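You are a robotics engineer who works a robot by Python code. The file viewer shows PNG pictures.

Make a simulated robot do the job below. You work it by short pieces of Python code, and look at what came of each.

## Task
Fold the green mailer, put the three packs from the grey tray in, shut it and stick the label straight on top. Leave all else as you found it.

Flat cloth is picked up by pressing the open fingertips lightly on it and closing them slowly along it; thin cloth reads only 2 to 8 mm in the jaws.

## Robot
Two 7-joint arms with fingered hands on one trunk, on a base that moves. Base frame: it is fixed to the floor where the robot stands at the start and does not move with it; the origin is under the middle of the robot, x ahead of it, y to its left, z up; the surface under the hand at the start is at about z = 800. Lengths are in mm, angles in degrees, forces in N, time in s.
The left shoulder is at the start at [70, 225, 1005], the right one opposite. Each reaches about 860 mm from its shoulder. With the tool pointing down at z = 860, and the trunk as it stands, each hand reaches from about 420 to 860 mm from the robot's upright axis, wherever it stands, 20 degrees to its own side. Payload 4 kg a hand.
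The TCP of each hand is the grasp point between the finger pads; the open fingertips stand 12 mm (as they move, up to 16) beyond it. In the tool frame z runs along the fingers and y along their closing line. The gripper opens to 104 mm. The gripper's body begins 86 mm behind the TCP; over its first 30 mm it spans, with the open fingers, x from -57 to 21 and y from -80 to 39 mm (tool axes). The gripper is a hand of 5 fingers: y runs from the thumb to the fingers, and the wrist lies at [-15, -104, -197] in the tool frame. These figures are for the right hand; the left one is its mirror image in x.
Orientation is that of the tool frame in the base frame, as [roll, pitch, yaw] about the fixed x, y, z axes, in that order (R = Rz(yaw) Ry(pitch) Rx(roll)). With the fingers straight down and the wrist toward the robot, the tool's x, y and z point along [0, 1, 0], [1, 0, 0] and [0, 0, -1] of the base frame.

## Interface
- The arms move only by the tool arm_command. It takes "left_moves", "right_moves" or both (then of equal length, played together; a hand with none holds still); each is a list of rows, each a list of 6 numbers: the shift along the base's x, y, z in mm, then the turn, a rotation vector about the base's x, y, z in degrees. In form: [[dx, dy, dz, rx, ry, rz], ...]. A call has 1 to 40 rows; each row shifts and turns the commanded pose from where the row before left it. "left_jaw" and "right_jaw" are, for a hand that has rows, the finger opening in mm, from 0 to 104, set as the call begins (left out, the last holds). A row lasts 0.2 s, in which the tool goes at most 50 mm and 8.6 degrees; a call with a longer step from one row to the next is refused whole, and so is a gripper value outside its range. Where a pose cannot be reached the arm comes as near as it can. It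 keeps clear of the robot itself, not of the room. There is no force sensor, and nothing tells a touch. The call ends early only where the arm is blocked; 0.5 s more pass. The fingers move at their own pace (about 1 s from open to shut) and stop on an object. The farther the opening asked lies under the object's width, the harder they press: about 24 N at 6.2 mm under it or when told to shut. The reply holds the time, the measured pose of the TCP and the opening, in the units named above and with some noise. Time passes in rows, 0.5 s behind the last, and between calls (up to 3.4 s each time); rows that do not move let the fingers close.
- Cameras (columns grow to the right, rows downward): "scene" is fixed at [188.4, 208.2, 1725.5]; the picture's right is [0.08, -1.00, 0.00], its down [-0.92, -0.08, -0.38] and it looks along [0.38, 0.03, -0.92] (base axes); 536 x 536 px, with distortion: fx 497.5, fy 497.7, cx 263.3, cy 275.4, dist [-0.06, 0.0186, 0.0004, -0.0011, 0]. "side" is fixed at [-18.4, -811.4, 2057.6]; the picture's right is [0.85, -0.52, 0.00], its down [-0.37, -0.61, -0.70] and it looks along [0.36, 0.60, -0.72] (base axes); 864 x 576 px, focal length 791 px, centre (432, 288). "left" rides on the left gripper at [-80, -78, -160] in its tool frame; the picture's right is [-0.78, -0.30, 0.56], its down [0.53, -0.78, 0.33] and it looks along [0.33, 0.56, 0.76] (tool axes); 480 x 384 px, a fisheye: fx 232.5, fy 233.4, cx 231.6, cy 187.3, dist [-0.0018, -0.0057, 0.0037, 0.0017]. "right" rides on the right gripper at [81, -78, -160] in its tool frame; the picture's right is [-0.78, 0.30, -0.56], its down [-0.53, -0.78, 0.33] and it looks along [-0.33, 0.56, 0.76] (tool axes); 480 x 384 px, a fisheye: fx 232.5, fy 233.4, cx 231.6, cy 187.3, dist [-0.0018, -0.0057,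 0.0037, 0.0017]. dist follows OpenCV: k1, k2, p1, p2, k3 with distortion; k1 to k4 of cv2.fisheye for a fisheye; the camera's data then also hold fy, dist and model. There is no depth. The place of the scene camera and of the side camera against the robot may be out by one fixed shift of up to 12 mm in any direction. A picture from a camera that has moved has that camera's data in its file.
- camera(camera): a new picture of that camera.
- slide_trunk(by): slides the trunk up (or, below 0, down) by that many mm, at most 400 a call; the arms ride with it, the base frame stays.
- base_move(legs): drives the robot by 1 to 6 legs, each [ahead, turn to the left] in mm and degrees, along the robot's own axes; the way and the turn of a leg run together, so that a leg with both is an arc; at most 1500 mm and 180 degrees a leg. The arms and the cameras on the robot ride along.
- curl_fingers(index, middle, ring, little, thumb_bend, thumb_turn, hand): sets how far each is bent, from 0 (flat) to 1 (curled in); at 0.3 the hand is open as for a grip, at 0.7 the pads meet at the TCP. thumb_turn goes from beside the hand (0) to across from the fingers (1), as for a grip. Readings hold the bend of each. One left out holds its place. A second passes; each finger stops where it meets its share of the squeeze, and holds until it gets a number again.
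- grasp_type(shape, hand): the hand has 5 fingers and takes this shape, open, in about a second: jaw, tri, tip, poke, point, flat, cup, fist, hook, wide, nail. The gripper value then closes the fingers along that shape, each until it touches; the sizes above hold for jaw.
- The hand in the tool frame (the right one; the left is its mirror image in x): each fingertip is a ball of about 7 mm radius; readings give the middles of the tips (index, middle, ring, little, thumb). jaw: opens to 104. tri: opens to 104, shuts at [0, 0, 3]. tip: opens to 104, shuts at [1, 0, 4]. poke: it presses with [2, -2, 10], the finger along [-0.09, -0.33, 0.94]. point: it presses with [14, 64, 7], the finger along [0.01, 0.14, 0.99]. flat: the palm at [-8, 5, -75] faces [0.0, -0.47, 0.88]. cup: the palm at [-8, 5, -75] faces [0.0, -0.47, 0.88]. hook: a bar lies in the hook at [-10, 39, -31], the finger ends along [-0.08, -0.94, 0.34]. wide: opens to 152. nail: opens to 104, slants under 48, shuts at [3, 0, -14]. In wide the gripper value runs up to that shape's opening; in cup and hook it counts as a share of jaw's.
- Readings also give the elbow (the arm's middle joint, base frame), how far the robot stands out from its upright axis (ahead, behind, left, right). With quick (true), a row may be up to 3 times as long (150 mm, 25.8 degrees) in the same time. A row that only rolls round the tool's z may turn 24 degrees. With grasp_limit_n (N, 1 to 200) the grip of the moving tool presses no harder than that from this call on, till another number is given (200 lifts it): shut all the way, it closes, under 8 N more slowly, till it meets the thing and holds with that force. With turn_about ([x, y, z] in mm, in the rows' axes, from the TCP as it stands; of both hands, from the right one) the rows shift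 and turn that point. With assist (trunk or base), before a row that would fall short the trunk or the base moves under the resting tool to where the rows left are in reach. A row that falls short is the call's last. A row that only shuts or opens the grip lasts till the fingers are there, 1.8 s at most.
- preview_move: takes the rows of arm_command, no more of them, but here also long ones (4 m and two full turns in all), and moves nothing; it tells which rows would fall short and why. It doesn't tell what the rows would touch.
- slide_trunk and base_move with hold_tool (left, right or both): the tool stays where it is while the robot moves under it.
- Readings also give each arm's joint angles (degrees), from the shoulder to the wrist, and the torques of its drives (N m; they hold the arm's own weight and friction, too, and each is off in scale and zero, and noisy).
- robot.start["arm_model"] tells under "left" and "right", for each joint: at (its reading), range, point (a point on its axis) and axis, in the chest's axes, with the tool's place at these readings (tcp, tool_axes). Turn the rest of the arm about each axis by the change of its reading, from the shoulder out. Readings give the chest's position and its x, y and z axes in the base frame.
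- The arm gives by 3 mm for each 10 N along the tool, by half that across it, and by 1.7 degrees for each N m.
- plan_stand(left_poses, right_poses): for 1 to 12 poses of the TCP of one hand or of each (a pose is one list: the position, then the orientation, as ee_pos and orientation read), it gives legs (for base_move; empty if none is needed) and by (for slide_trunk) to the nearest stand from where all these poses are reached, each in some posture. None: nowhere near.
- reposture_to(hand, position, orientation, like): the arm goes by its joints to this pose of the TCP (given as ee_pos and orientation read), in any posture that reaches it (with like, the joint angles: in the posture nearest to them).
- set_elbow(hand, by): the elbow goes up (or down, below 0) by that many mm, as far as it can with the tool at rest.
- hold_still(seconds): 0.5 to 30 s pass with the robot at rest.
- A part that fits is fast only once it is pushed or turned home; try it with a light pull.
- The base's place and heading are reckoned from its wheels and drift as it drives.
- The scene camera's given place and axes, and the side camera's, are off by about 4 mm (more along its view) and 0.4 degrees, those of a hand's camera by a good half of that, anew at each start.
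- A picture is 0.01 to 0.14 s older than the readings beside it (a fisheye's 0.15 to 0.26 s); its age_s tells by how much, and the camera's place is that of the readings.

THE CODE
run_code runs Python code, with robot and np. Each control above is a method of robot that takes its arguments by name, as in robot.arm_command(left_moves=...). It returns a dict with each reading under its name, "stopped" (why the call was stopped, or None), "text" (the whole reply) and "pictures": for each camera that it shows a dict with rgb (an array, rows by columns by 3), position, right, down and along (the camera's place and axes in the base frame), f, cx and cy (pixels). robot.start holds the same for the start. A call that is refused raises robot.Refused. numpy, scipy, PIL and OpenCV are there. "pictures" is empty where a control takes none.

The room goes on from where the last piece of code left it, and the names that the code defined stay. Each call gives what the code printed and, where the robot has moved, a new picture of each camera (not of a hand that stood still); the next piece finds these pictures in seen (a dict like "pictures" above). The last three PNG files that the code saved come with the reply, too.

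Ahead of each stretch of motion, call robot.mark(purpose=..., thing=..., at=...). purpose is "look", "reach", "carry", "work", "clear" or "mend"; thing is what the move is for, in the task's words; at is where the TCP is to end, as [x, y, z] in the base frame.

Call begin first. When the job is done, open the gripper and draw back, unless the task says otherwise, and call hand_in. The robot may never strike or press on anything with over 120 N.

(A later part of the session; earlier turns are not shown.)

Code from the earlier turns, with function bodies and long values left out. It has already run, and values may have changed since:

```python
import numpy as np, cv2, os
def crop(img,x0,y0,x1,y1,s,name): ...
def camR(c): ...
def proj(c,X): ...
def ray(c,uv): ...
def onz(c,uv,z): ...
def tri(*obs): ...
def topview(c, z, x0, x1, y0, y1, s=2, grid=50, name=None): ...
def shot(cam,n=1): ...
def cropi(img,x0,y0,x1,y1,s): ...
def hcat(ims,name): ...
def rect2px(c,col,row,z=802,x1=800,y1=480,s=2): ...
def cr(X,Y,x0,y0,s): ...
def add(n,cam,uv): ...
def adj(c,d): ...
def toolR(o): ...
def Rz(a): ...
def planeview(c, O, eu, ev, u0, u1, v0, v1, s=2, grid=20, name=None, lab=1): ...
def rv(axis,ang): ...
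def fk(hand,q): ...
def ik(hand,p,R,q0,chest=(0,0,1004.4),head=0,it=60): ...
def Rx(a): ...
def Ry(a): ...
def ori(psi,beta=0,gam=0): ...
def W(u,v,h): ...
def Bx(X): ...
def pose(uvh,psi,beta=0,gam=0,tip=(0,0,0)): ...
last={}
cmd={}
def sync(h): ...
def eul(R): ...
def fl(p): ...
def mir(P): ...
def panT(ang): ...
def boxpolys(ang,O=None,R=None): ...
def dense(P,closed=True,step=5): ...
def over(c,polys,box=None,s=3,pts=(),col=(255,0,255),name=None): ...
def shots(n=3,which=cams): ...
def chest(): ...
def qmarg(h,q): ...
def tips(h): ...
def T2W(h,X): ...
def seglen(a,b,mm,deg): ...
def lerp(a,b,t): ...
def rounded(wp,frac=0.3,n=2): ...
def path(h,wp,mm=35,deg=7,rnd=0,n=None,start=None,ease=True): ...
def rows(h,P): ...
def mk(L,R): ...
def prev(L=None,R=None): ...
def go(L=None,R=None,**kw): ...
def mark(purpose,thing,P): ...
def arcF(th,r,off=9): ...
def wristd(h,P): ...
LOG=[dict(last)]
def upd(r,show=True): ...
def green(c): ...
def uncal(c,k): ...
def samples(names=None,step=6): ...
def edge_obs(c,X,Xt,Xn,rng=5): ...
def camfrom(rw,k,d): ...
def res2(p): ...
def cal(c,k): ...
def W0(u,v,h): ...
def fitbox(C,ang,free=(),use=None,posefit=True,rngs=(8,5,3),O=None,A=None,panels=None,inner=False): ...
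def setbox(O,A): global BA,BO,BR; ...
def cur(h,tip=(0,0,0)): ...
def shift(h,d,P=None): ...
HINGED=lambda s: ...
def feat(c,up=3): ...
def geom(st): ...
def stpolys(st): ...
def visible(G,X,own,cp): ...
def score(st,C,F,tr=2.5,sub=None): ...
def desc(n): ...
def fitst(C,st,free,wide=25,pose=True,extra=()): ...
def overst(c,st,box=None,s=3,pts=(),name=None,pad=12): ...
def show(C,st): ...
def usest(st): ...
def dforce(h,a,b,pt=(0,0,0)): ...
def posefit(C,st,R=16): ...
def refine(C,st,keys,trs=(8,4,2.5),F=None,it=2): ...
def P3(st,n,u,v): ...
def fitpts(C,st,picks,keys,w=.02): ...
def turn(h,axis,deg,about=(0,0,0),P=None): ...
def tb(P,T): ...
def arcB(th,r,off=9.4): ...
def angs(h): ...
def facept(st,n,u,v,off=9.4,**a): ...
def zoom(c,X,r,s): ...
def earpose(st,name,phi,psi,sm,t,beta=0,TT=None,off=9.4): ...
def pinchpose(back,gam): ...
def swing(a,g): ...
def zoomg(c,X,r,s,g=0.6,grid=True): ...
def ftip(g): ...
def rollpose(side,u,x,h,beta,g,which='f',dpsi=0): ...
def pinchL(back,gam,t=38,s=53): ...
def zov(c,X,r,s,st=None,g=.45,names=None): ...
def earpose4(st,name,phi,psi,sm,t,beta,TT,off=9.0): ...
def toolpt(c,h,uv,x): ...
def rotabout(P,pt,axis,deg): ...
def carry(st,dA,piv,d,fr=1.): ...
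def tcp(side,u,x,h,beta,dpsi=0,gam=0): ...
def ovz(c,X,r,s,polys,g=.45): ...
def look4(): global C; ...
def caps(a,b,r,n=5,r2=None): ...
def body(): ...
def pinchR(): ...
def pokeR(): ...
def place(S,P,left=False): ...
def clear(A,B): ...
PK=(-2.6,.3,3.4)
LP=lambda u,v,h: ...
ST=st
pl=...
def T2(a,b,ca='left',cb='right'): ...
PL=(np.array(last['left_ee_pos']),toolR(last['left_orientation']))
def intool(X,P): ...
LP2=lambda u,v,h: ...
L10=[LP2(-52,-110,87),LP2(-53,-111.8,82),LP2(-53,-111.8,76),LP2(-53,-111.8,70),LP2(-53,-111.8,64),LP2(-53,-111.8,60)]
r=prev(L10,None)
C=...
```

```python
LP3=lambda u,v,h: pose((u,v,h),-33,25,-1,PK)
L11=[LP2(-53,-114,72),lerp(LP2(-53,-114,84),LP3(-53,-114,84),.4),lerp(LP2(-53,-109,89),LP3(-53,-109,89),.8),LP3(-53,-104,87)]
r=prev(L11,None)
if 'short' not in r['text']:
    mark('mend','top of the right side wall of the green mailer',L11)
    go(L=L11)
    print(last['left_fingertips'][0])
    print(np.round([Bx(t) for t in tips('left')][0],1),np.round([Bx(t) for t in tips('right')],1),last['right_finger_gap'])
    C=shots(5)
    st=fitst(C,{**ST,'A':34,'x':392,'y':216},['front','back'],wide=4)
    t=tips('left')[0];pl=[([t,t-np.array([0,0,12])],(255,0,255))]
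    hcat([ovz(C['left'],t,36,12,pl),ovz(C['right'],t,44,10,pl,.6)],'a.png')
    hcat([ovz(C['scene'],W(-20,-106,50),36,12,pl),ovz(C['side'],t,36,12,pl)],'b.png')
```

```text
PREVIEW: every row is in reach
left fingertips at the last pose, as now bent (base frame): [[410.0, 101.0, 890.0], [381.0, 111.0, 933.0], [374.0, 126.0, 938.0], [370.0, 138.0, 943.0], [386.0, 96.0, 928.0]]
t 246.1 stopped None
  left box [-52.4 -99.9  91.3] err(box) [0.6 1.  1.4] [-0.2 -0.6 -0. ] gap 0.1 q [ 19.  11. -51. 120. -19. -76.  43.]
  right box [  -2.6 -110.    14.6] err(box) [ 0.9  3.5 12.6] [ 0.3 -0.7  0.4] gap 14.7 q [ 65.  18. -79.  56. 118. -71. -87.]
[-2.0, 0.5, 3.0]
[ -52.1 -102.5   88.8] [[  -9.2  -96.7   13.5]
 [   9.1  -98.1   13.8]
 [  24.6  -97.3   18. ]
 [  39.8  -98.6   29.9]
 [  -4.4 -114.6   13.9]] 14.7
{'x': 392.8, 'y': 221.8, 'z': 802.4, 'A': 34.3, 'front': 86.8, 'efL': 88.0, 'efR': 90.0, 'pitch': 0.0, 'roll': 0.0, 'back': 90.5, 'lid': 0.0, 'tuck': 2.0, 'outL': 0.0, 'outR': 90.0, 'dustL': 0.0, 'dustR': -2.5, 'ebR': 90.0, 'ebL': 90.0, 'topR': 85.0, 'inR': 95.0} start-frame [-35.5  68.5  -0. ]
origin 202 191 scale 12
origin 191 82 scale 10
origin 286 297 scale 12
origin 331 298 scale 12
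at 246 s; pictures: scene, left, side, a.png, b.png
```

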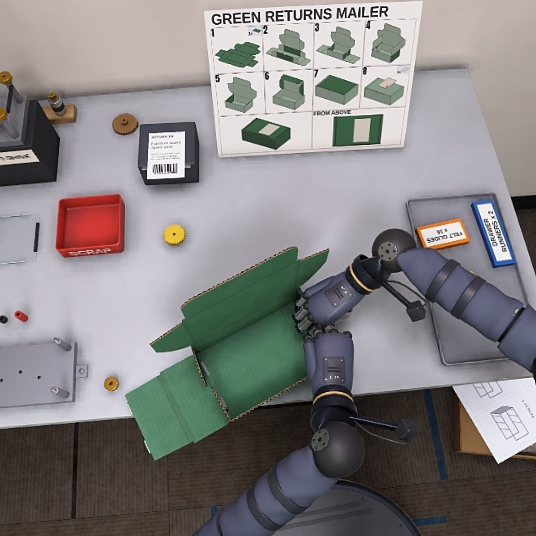

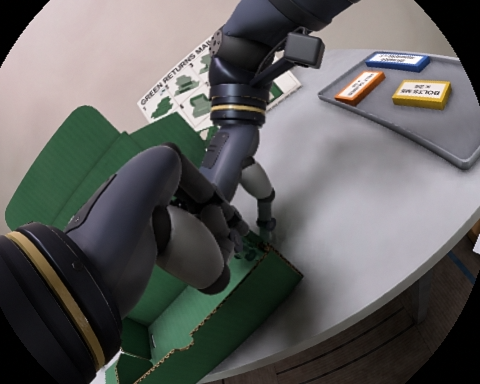

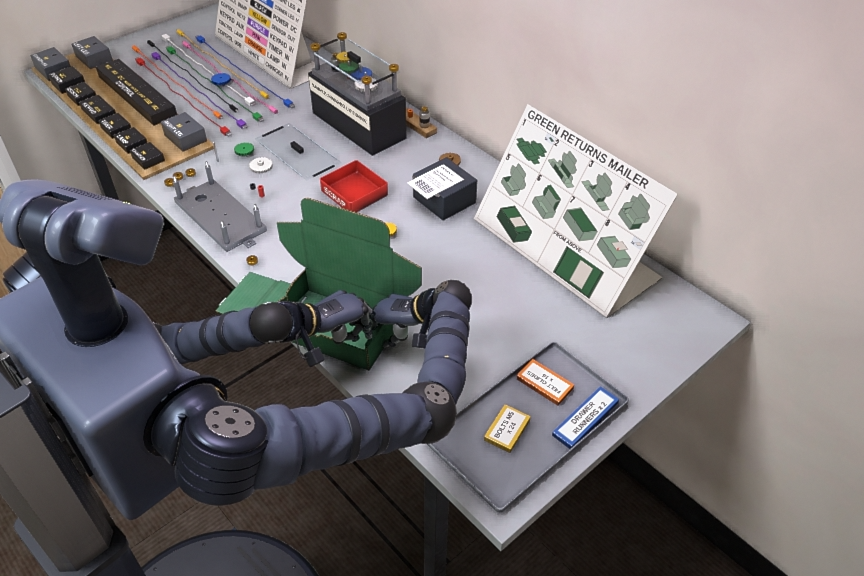

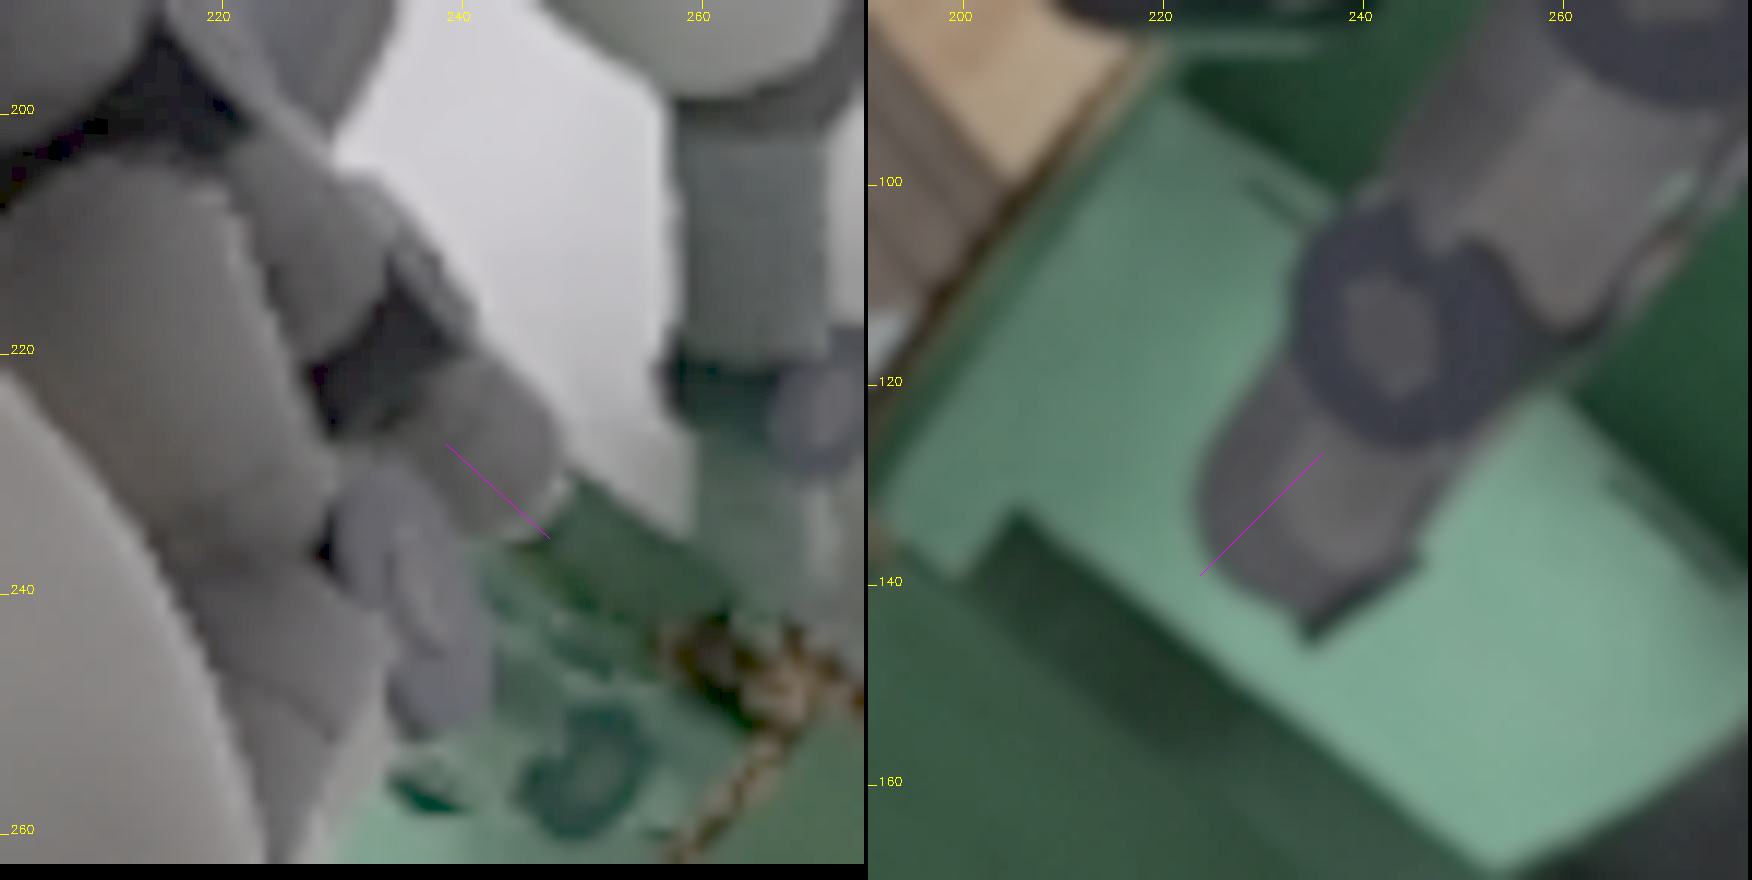

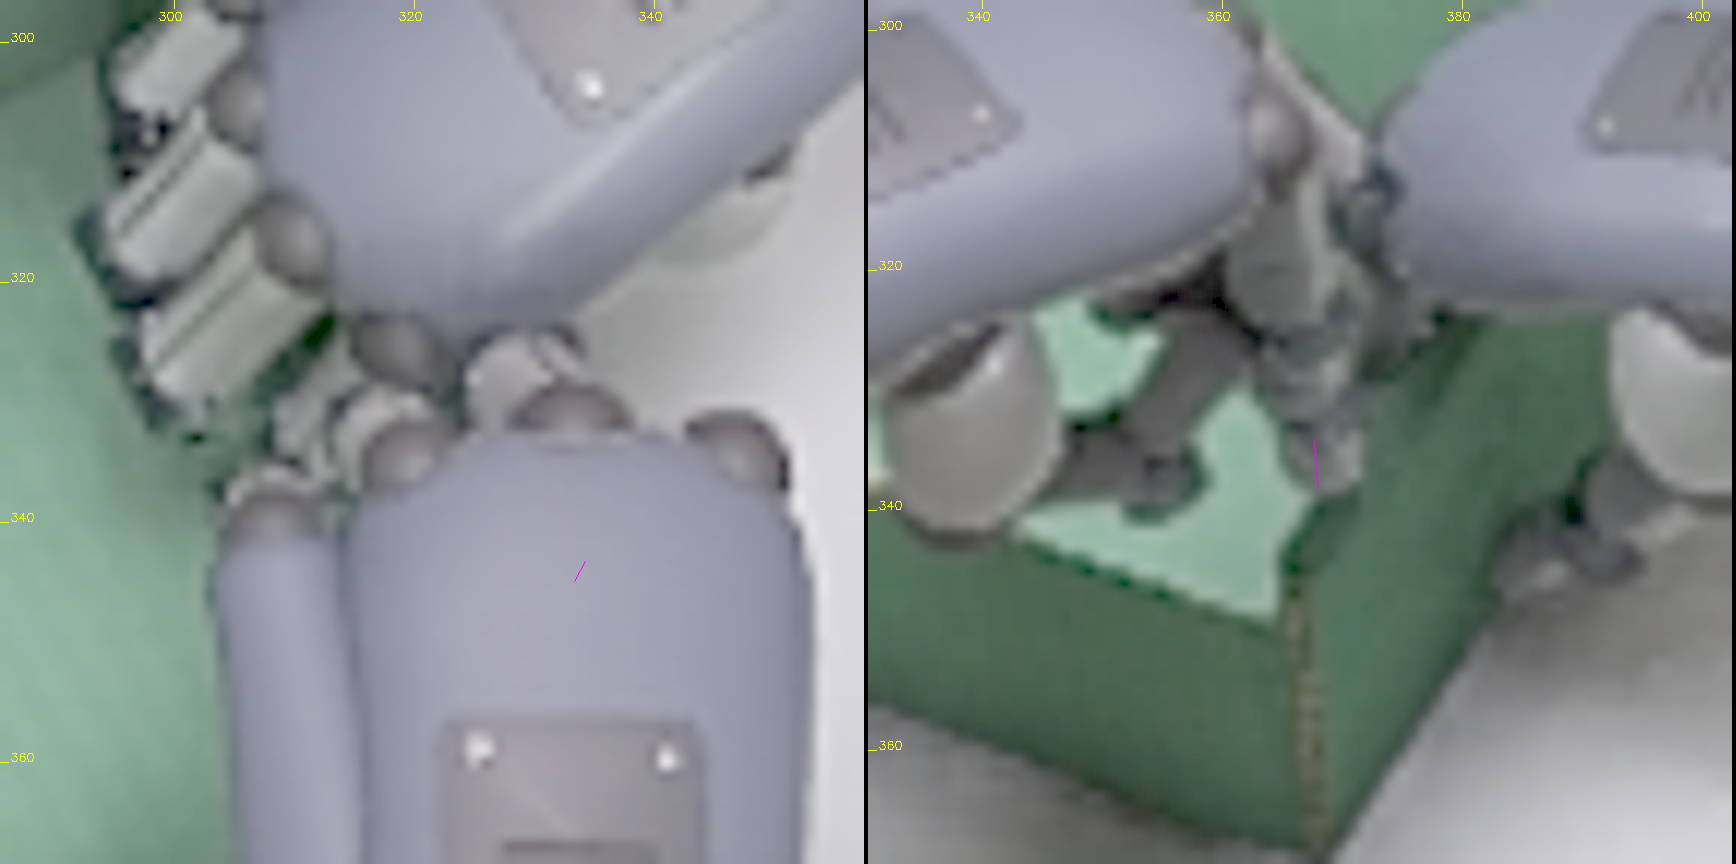

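```python
for nm,a,b in [('inner',(256.7,243),(205.5,132.7)),('outer',(263,240),(199.5,139.5)),('ball',(241.6,228.7),(233.7,132))]:
    r=T2(a,b);usest(st);print(nm,r[1], np.round(Bx(r[0]),1));usest(ST);print('   old frame',np.round(Bx(r[0]),1))
```

```text
inner [array([0.2, 0.1]), array([ 0.3, -0.1])] [ -64.9 -108.5   72.5]
   old frame [ -63.  -102.1   72.5]
outer [array([0.3, 0.1]), array([ 0.5, -0.1])] [ -65.5 -113.8   69.7]
   old frame [ -63.8 -107.4   69.7]
ball [array([-0.3, -0.1]), array([-0.4,  0.1])] [ -53.  -109.2   85.5]
   old frame [ -51.2 -103.5   85.5]
at 246 s; pictures: none, as the robot has not moved
```

```python
ST=st;usest(ST)
L12=path('left',[shift('left',(0,0.5,-16))],n=3,ease=False)
mark('work','top of the right side wall of the green mailer',L12)
go(L=L12)
i0=len(LOG)-2
def pressinfo():
    global C
    print(last['left_fingertips'][0],dforce('left',LOG[i0],LOG[-1],PK)[0],dforce('right',LOG[i0],LOG[-1])[0])
    print(np.round([Bx(t) for t in tips('left')][0],1),np.round([Bx(t) for t in tips('right')],1),last['right_finger_gap'])
    C=shots(5,['left','right'])
    t=W(-55,-109,78)
    hcat([ovz(C['left'],t,30,14,[]),ovz(C['right'],t,42,10,[],.6)],'a.png')
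pressinfo()
```

```text
t 246.9 stopped None
  left box [ -56.5 -104.6   82.4] err(box) [-1.6  1.5  8.5] [-0.6 -1.  -0.1] gap 0.1 q [ 18.  11. -51. 119. -21. -74.  44.]
  right box [  -4.3 -113.1   14.5] err(box) [ 0.6  3.5 12.5] [ 0.2 -0.7  0.3] gap 14.8 q [ 65.  17. -79.  56. 118. -71. -87.]
[-2.0, 0.5, 3.0] [  1.5  -4.4 -16.5] [-1.6  1.2  0.8]
[ -56.  -107.3   79.9] [[ -11.6 -100.1   13.4]
 [   6.7 -100.6   13.7]
 [  22.1  -99.    17.9]
 [  37.4  -99.4   29.8]
 [  -5.8 -117.7   13.8]] 14.8
origin 211 197 scale 14
origin 181 94 scale 10
at 247 s; pictures: scene, left, side, a.png
```

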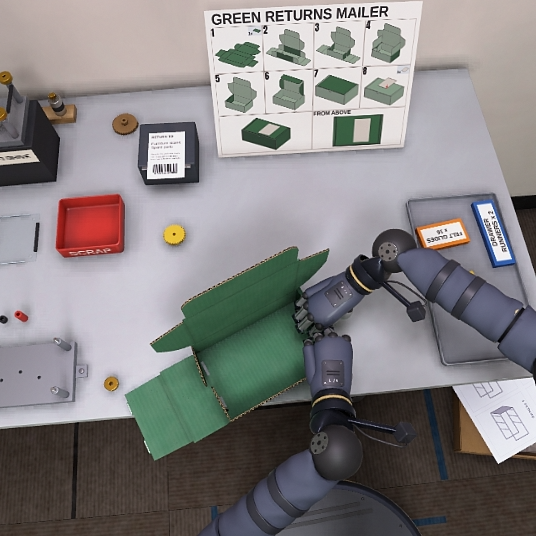

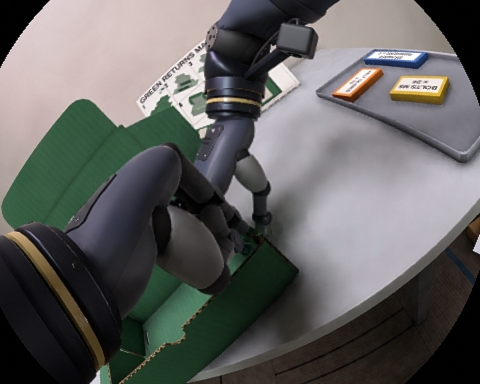

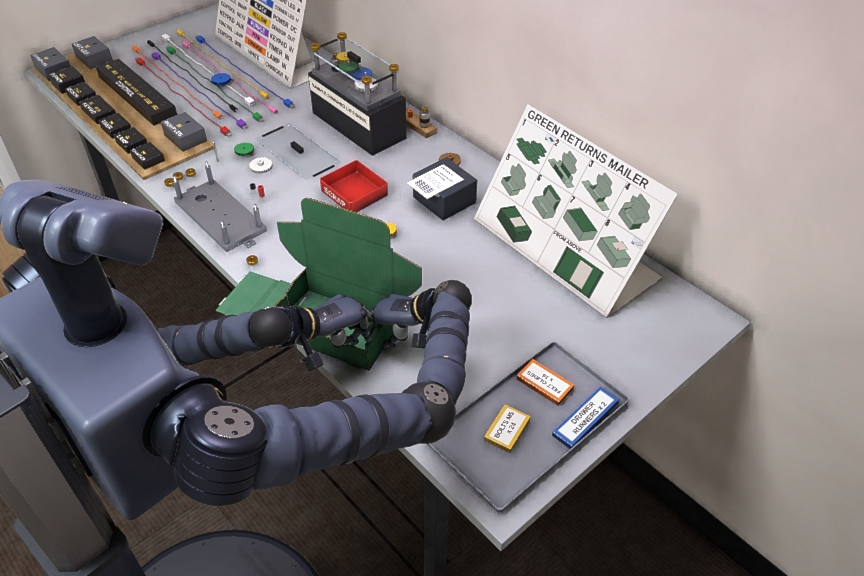

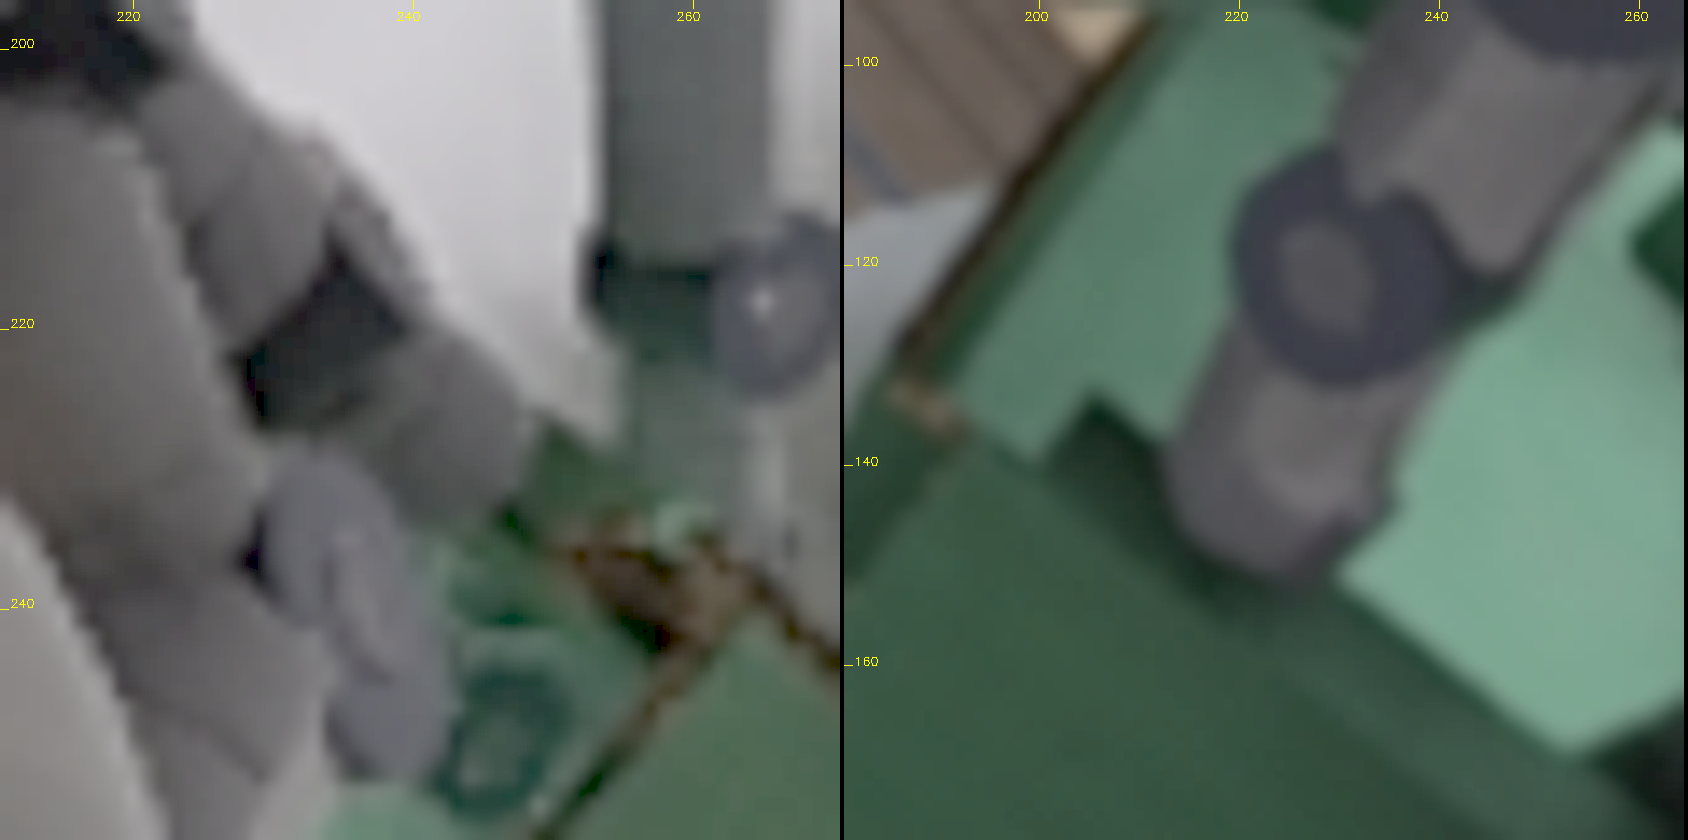

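```python
L12=path('left',[shift('left',(0,1,-12))],n=3,ease=False)
go(L=L12)
pressinfo()
```

```text
t 248.0 stopped None
  left box [ -59.1 -104.6   80.8] err(box) [-4.2  0.6 18.9] [-1.4 -1.7 -0.2] gap 0.1 q [ 17.  12. -51. 119. -22. -72.  45.]
  right box [  -3.9 -114.5   14.2] err(box) [ 1.   2.1 12.2] [ 0.2 -0.8  0.1] gap 14.7 q [ 65.  17. -79.  55. 118. -71. -87.]
[-2.6, 3.0, 3.0] [  6.   -3.5 -33.5] [-5.   2.4  3.6]
[ -57.  -108.9   79.5] [[ -11.2 -101.5   13.1]
 [   7.2 -102.    13.4]
 [  22.6 -100.4   17.6]
 [  38.3 -101.3   29. ]
 [  -5.4 -119.1   13.5]] 14.7
origin 210 195 scale 14
origin 183 96 scale 10
at 248 s; pictures: scene, side, a.png
```

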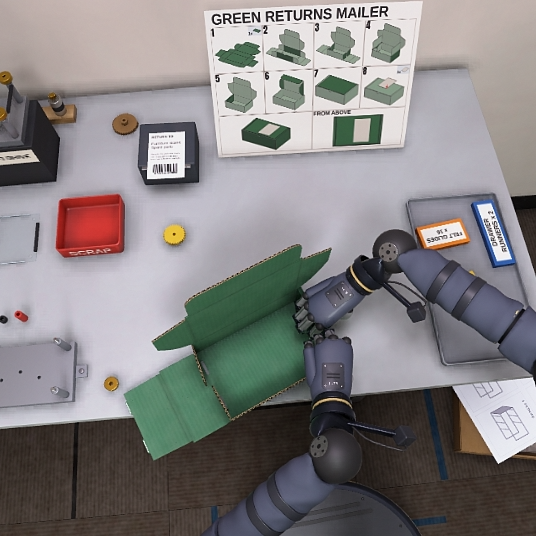

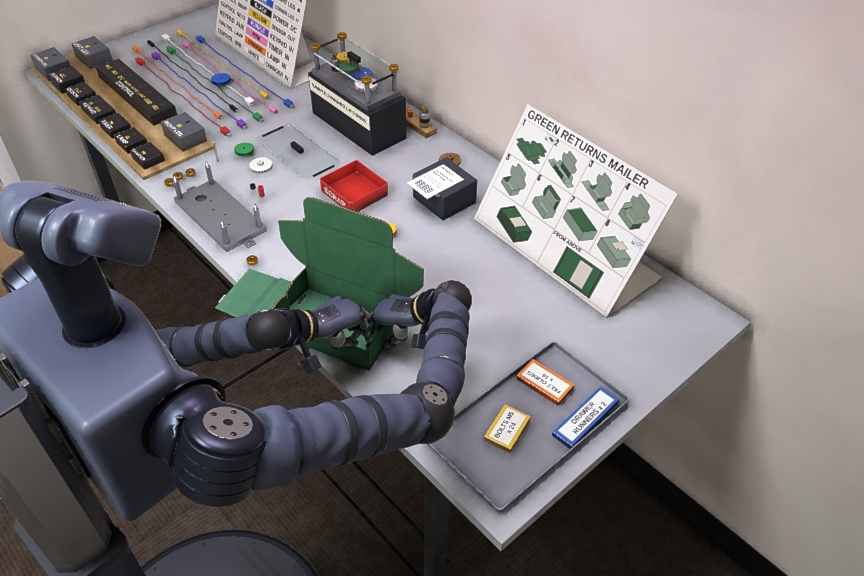

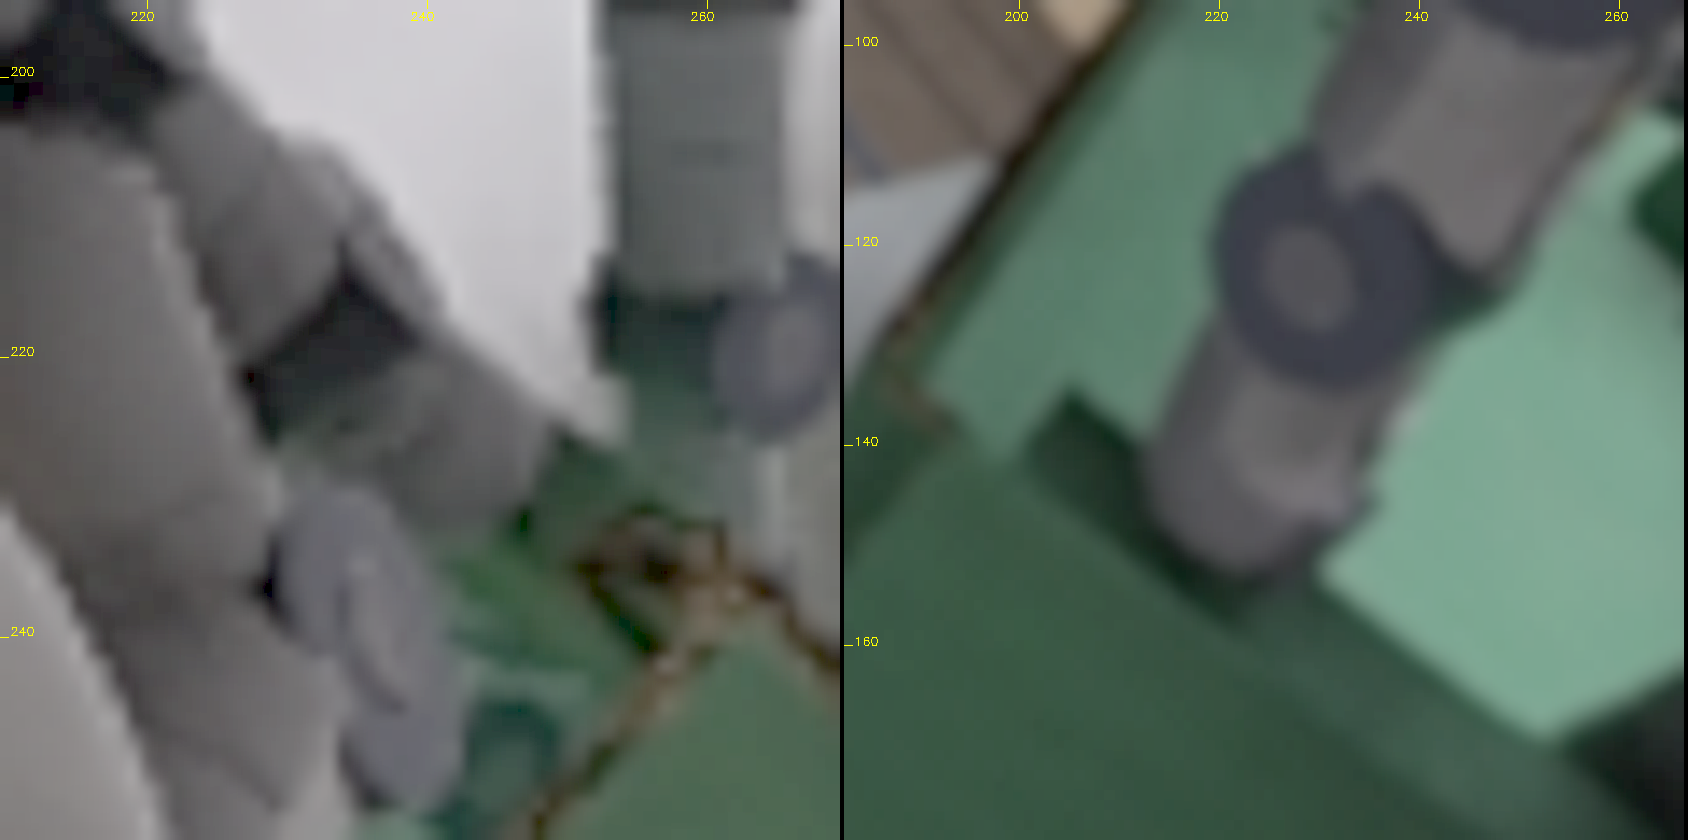

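```python
C=shots(4)
st=fitst(C,ST,['front','back','lid'],wide=7,extra=('roll','pitch'));show(C,st)
```

```text
{'x': 392.0, 'y': 222.2, 'z': 802.4, 'A': 34.0, 'front': 87.3, 'efL': 88.0, 'efR': 90.0, 'pitch': -0.2, 'roll': 1.4, 'back': 91.0, 'lid': -1.0, 'tuck': 2.0, 'outL': 0.0, 'outR': 90.0, 'dustL': 0.0, 'dustR': -2.5, 'ebR': 90.0, 'ebL': 90.0, 'topR': 85.0, 'inR': 95.0} start-frame [-36.2  69.1  -0. ]
at 248 s; pictures: a.png, b.png
```

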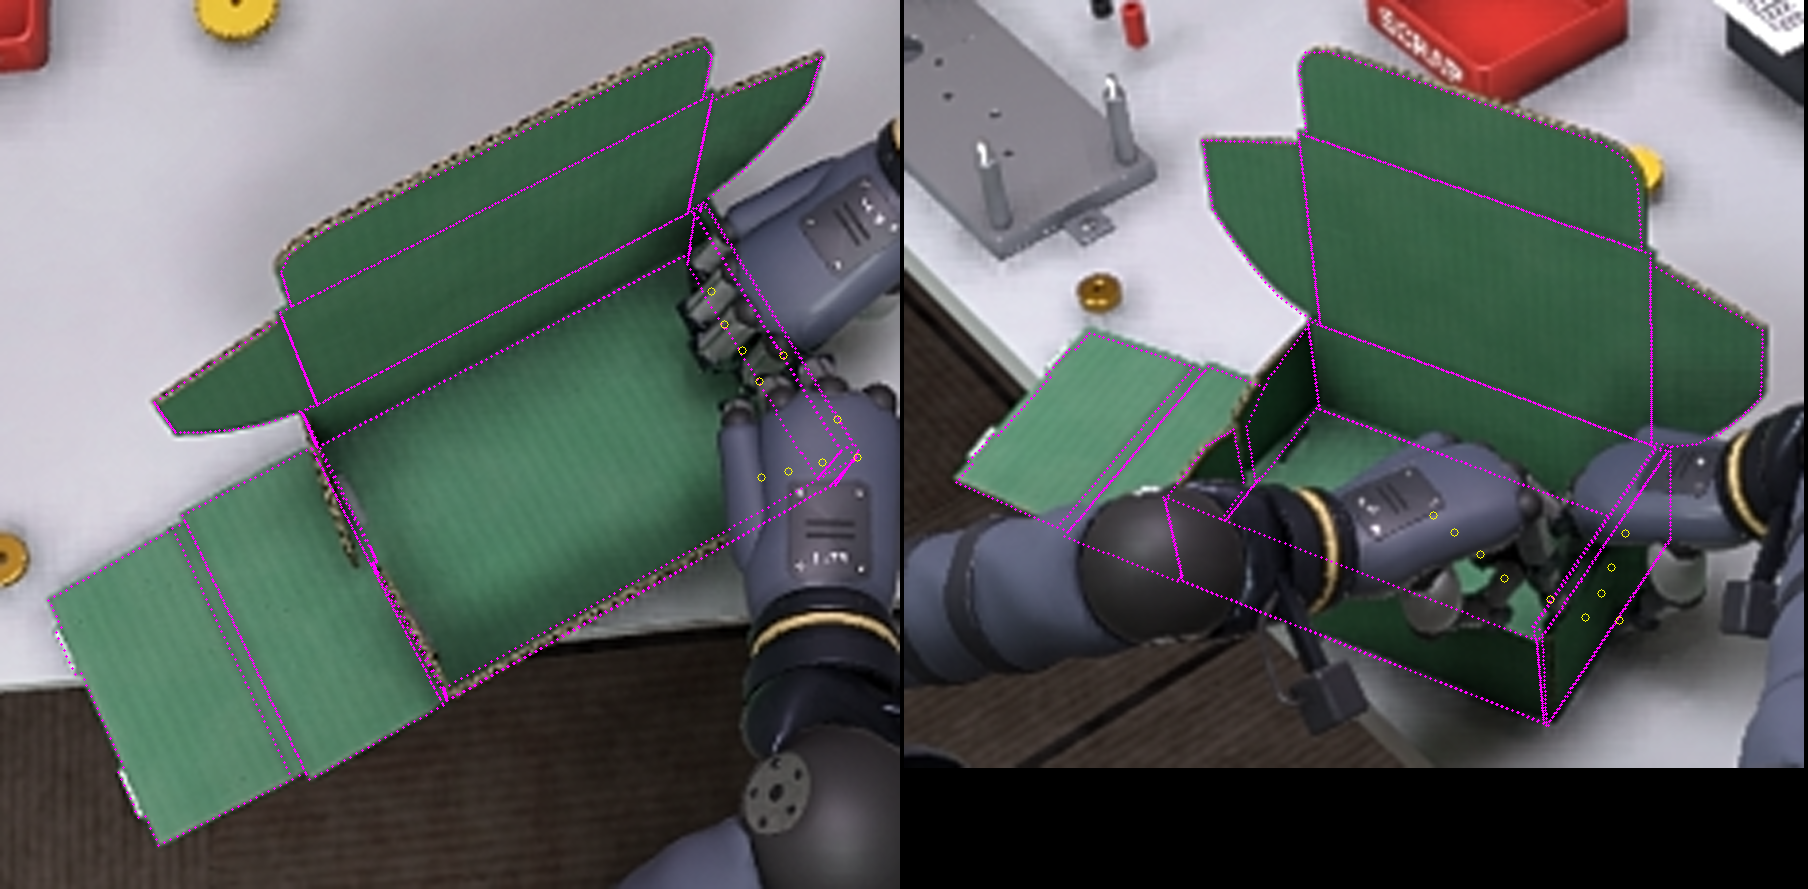

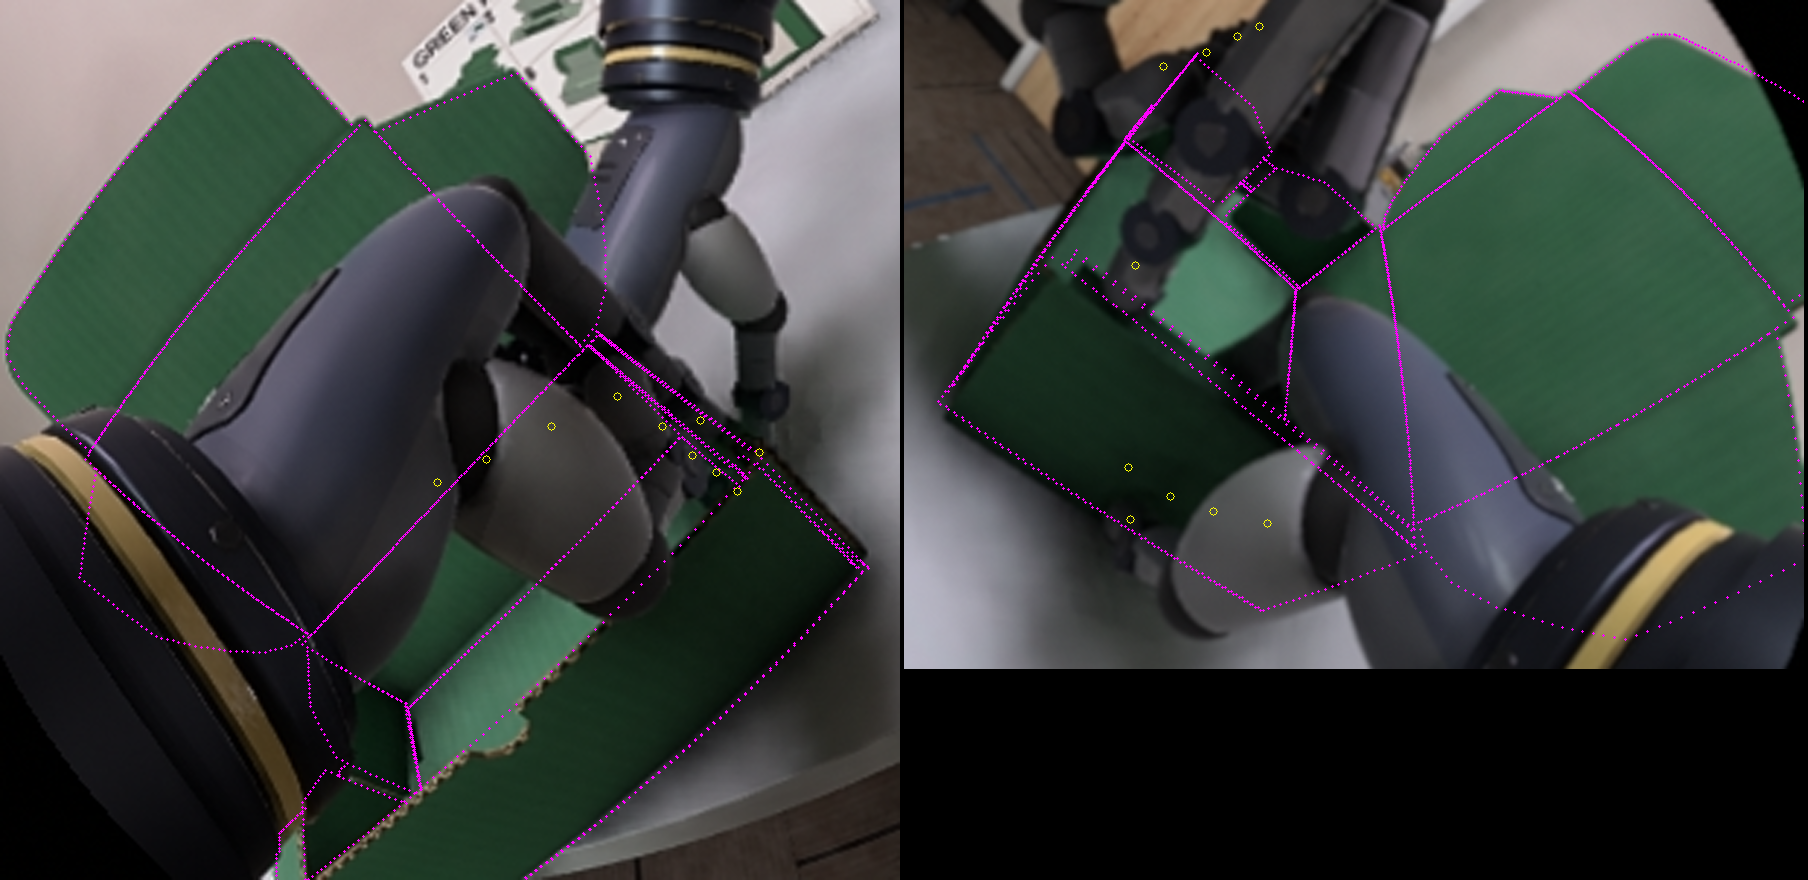

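```python
R9=path('right',[shift('right',(0,2,9))],n=3,ease=False);R9=R9+[R9[-1]]
mark('work','right side wall of the green mailer',R9)
go(R=R9,right_jaw=0,grasp_limit_n=8)
print(last['right_fingertips'],last['right_bend'])
pressinfo()
```

```text
t 249.3 stopped None
  left box [ -57.3 -104.1   80.9] err(box) [-2.4  1.1 19. ] [-1.5 -1.8 -0.3] gap 0.1 q [ 17.  12. -51. 119. -22. -72.  45.]
  right box [  -7.5 -112.9   15.3] err(box) [-2.6  1.8  4.3] [-0.2 -0.5 -0. ] gap 12.5 q [ 65.  18. -79.  56. 117. -70. -86.]
[[5.7, 12.4, 3.3], [-11.4, 11.6, 3.9], [-28.5, 11.7, 0.1], [-42.0, 14.3, -11.5], [1.0, -8.0, 1.5]] [0.67, 0.66, 0.66, 0.67, 0.65, 1.0]
[-2.5, 0.9, 3.0] [  6.   -5.  -37.5] [-4.3  0.7 17.5]
[ -56.8 -107.4   78.7] [[ -13.7 -100.3   14.4]
 [   3.5 -100.4   13.6]
 [  20.6 -100.4   17.4]
 [  34.   -99.6   29.3]
 [  -8.3 -120.5   12.3]] 12.5
origin 210 196 scale 14
origin 180 101 scale 10
at 249 s; pictures: scene, side, a.png
```

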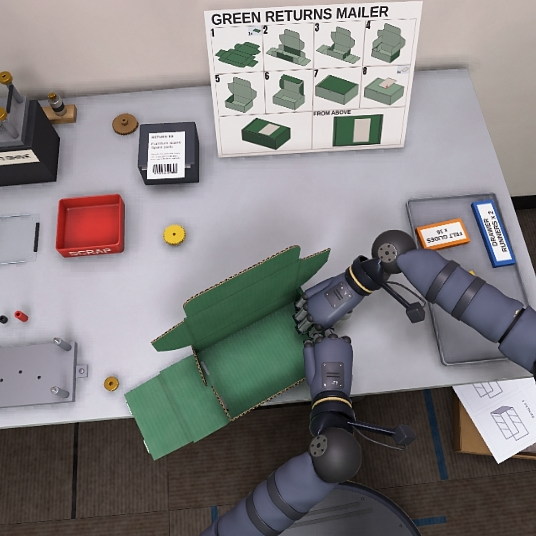

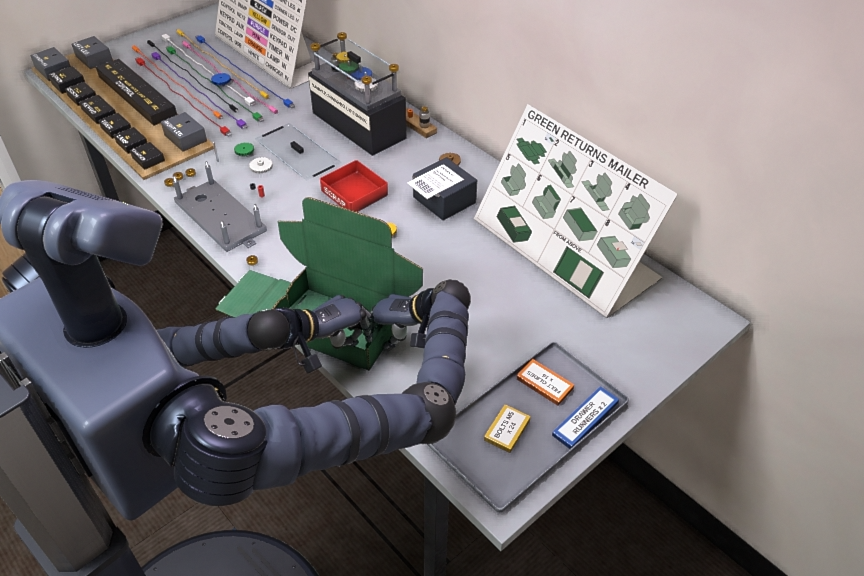

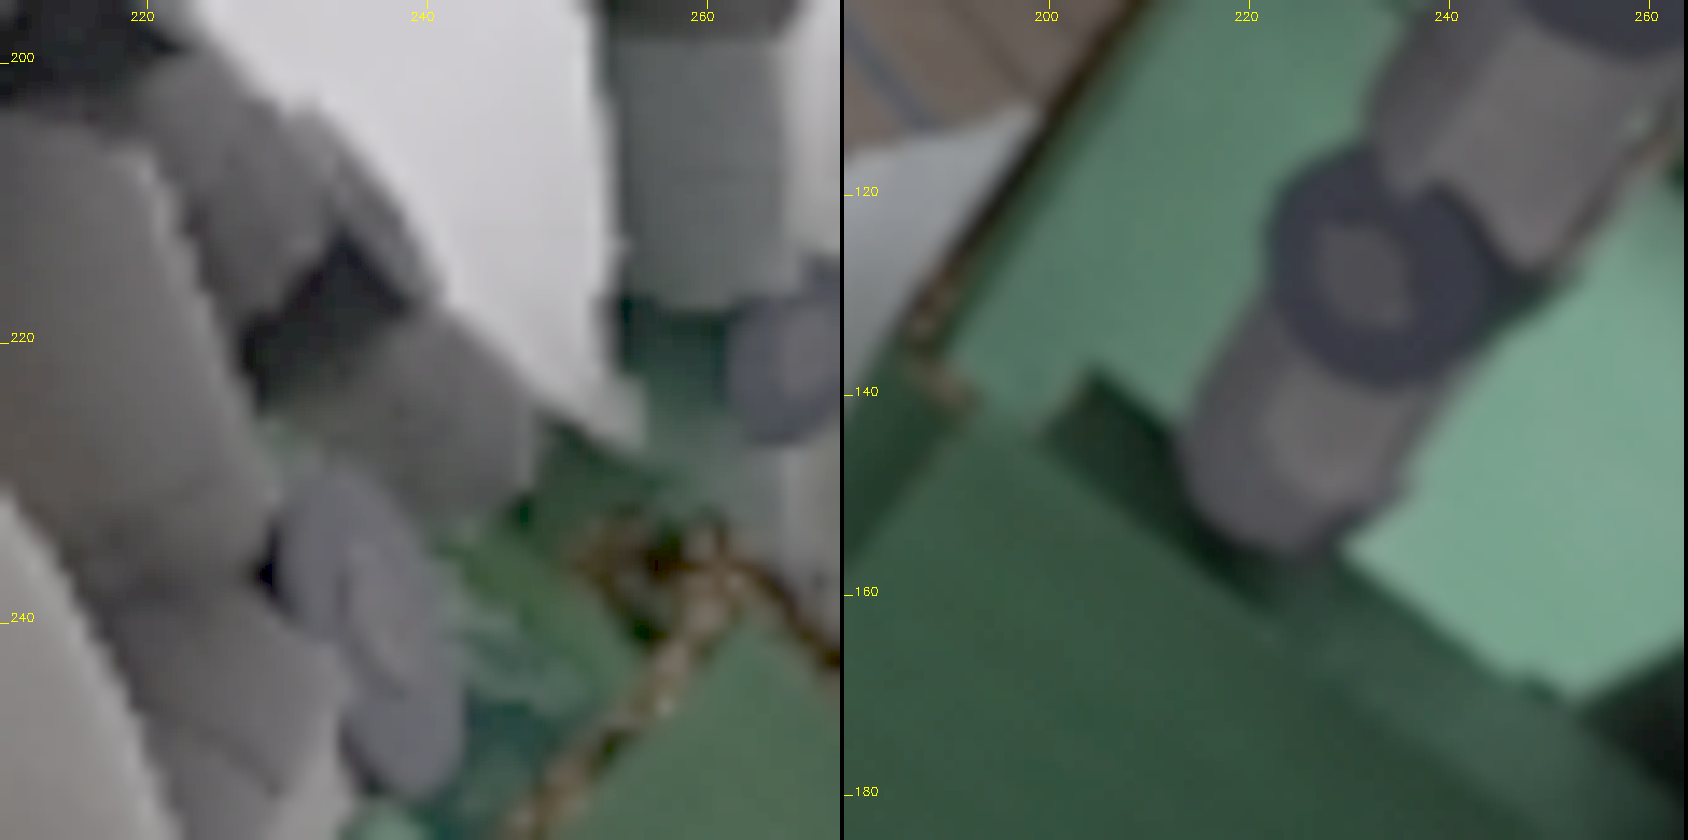

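```python
Pp=cmd['left'];Pu=shift('left',(-1,-0.5,19));Pd=shift('left',(-1,0.5,-3))
L13=path('left',[Pu],n=3,ease=False)+[Pu]+path('left',[Pd],n=4,ease=False,start=Pu)
mark('work','top of the right side wall of the green mailer',L13)
go(L=L13)
print(last['right_fingertips'],last['right_bend'])
pressinfo()
```

```text
t 251.4 stopped None
  left box [ -57.7 -106.2   80.3] err(box) [-1.7 -1.5 21.4] [-1.6 -1.9 -0.3] gap 0.1 q [ 17.  12. -52. 119. -22. -72.  46.]
  right box [  -7.6 -112.8   15.5] err(box) [-2.7  1.8  4.5] [-0.2 -0.5 -0. ] gap 10.4 q [ 65.  18. -79.  56. 117. -70. -86.]
[[5.7, 12.4, 3.3], [-11.4, 11.6, 3.9], [-27.7, 12.0, 1.0], [-42.0, 14.3, -11.5], [1.0, -8.0, 1.5]] [0.66, 0.66, 0.66, 0.67, 0.65, 1.0]
[-1.6, -0.8, 3.4] [  2.8  -3.4 -41. ] [-4.5  0.7 17.2]
[ -57.8 -108.    76.9] [[ -13.7 -100.2   14.6]
 [   3.4 -100.3   13.8]
 [  19.7  -99.9   16.8]
 [  34.   -99.5   29.5]
 [  -8.4 -120.4   12.5]] 10.4
origin 209 197 scale 14
origin 180 102 scale 10
at 251 s; pictures: scene, side, a.png
```

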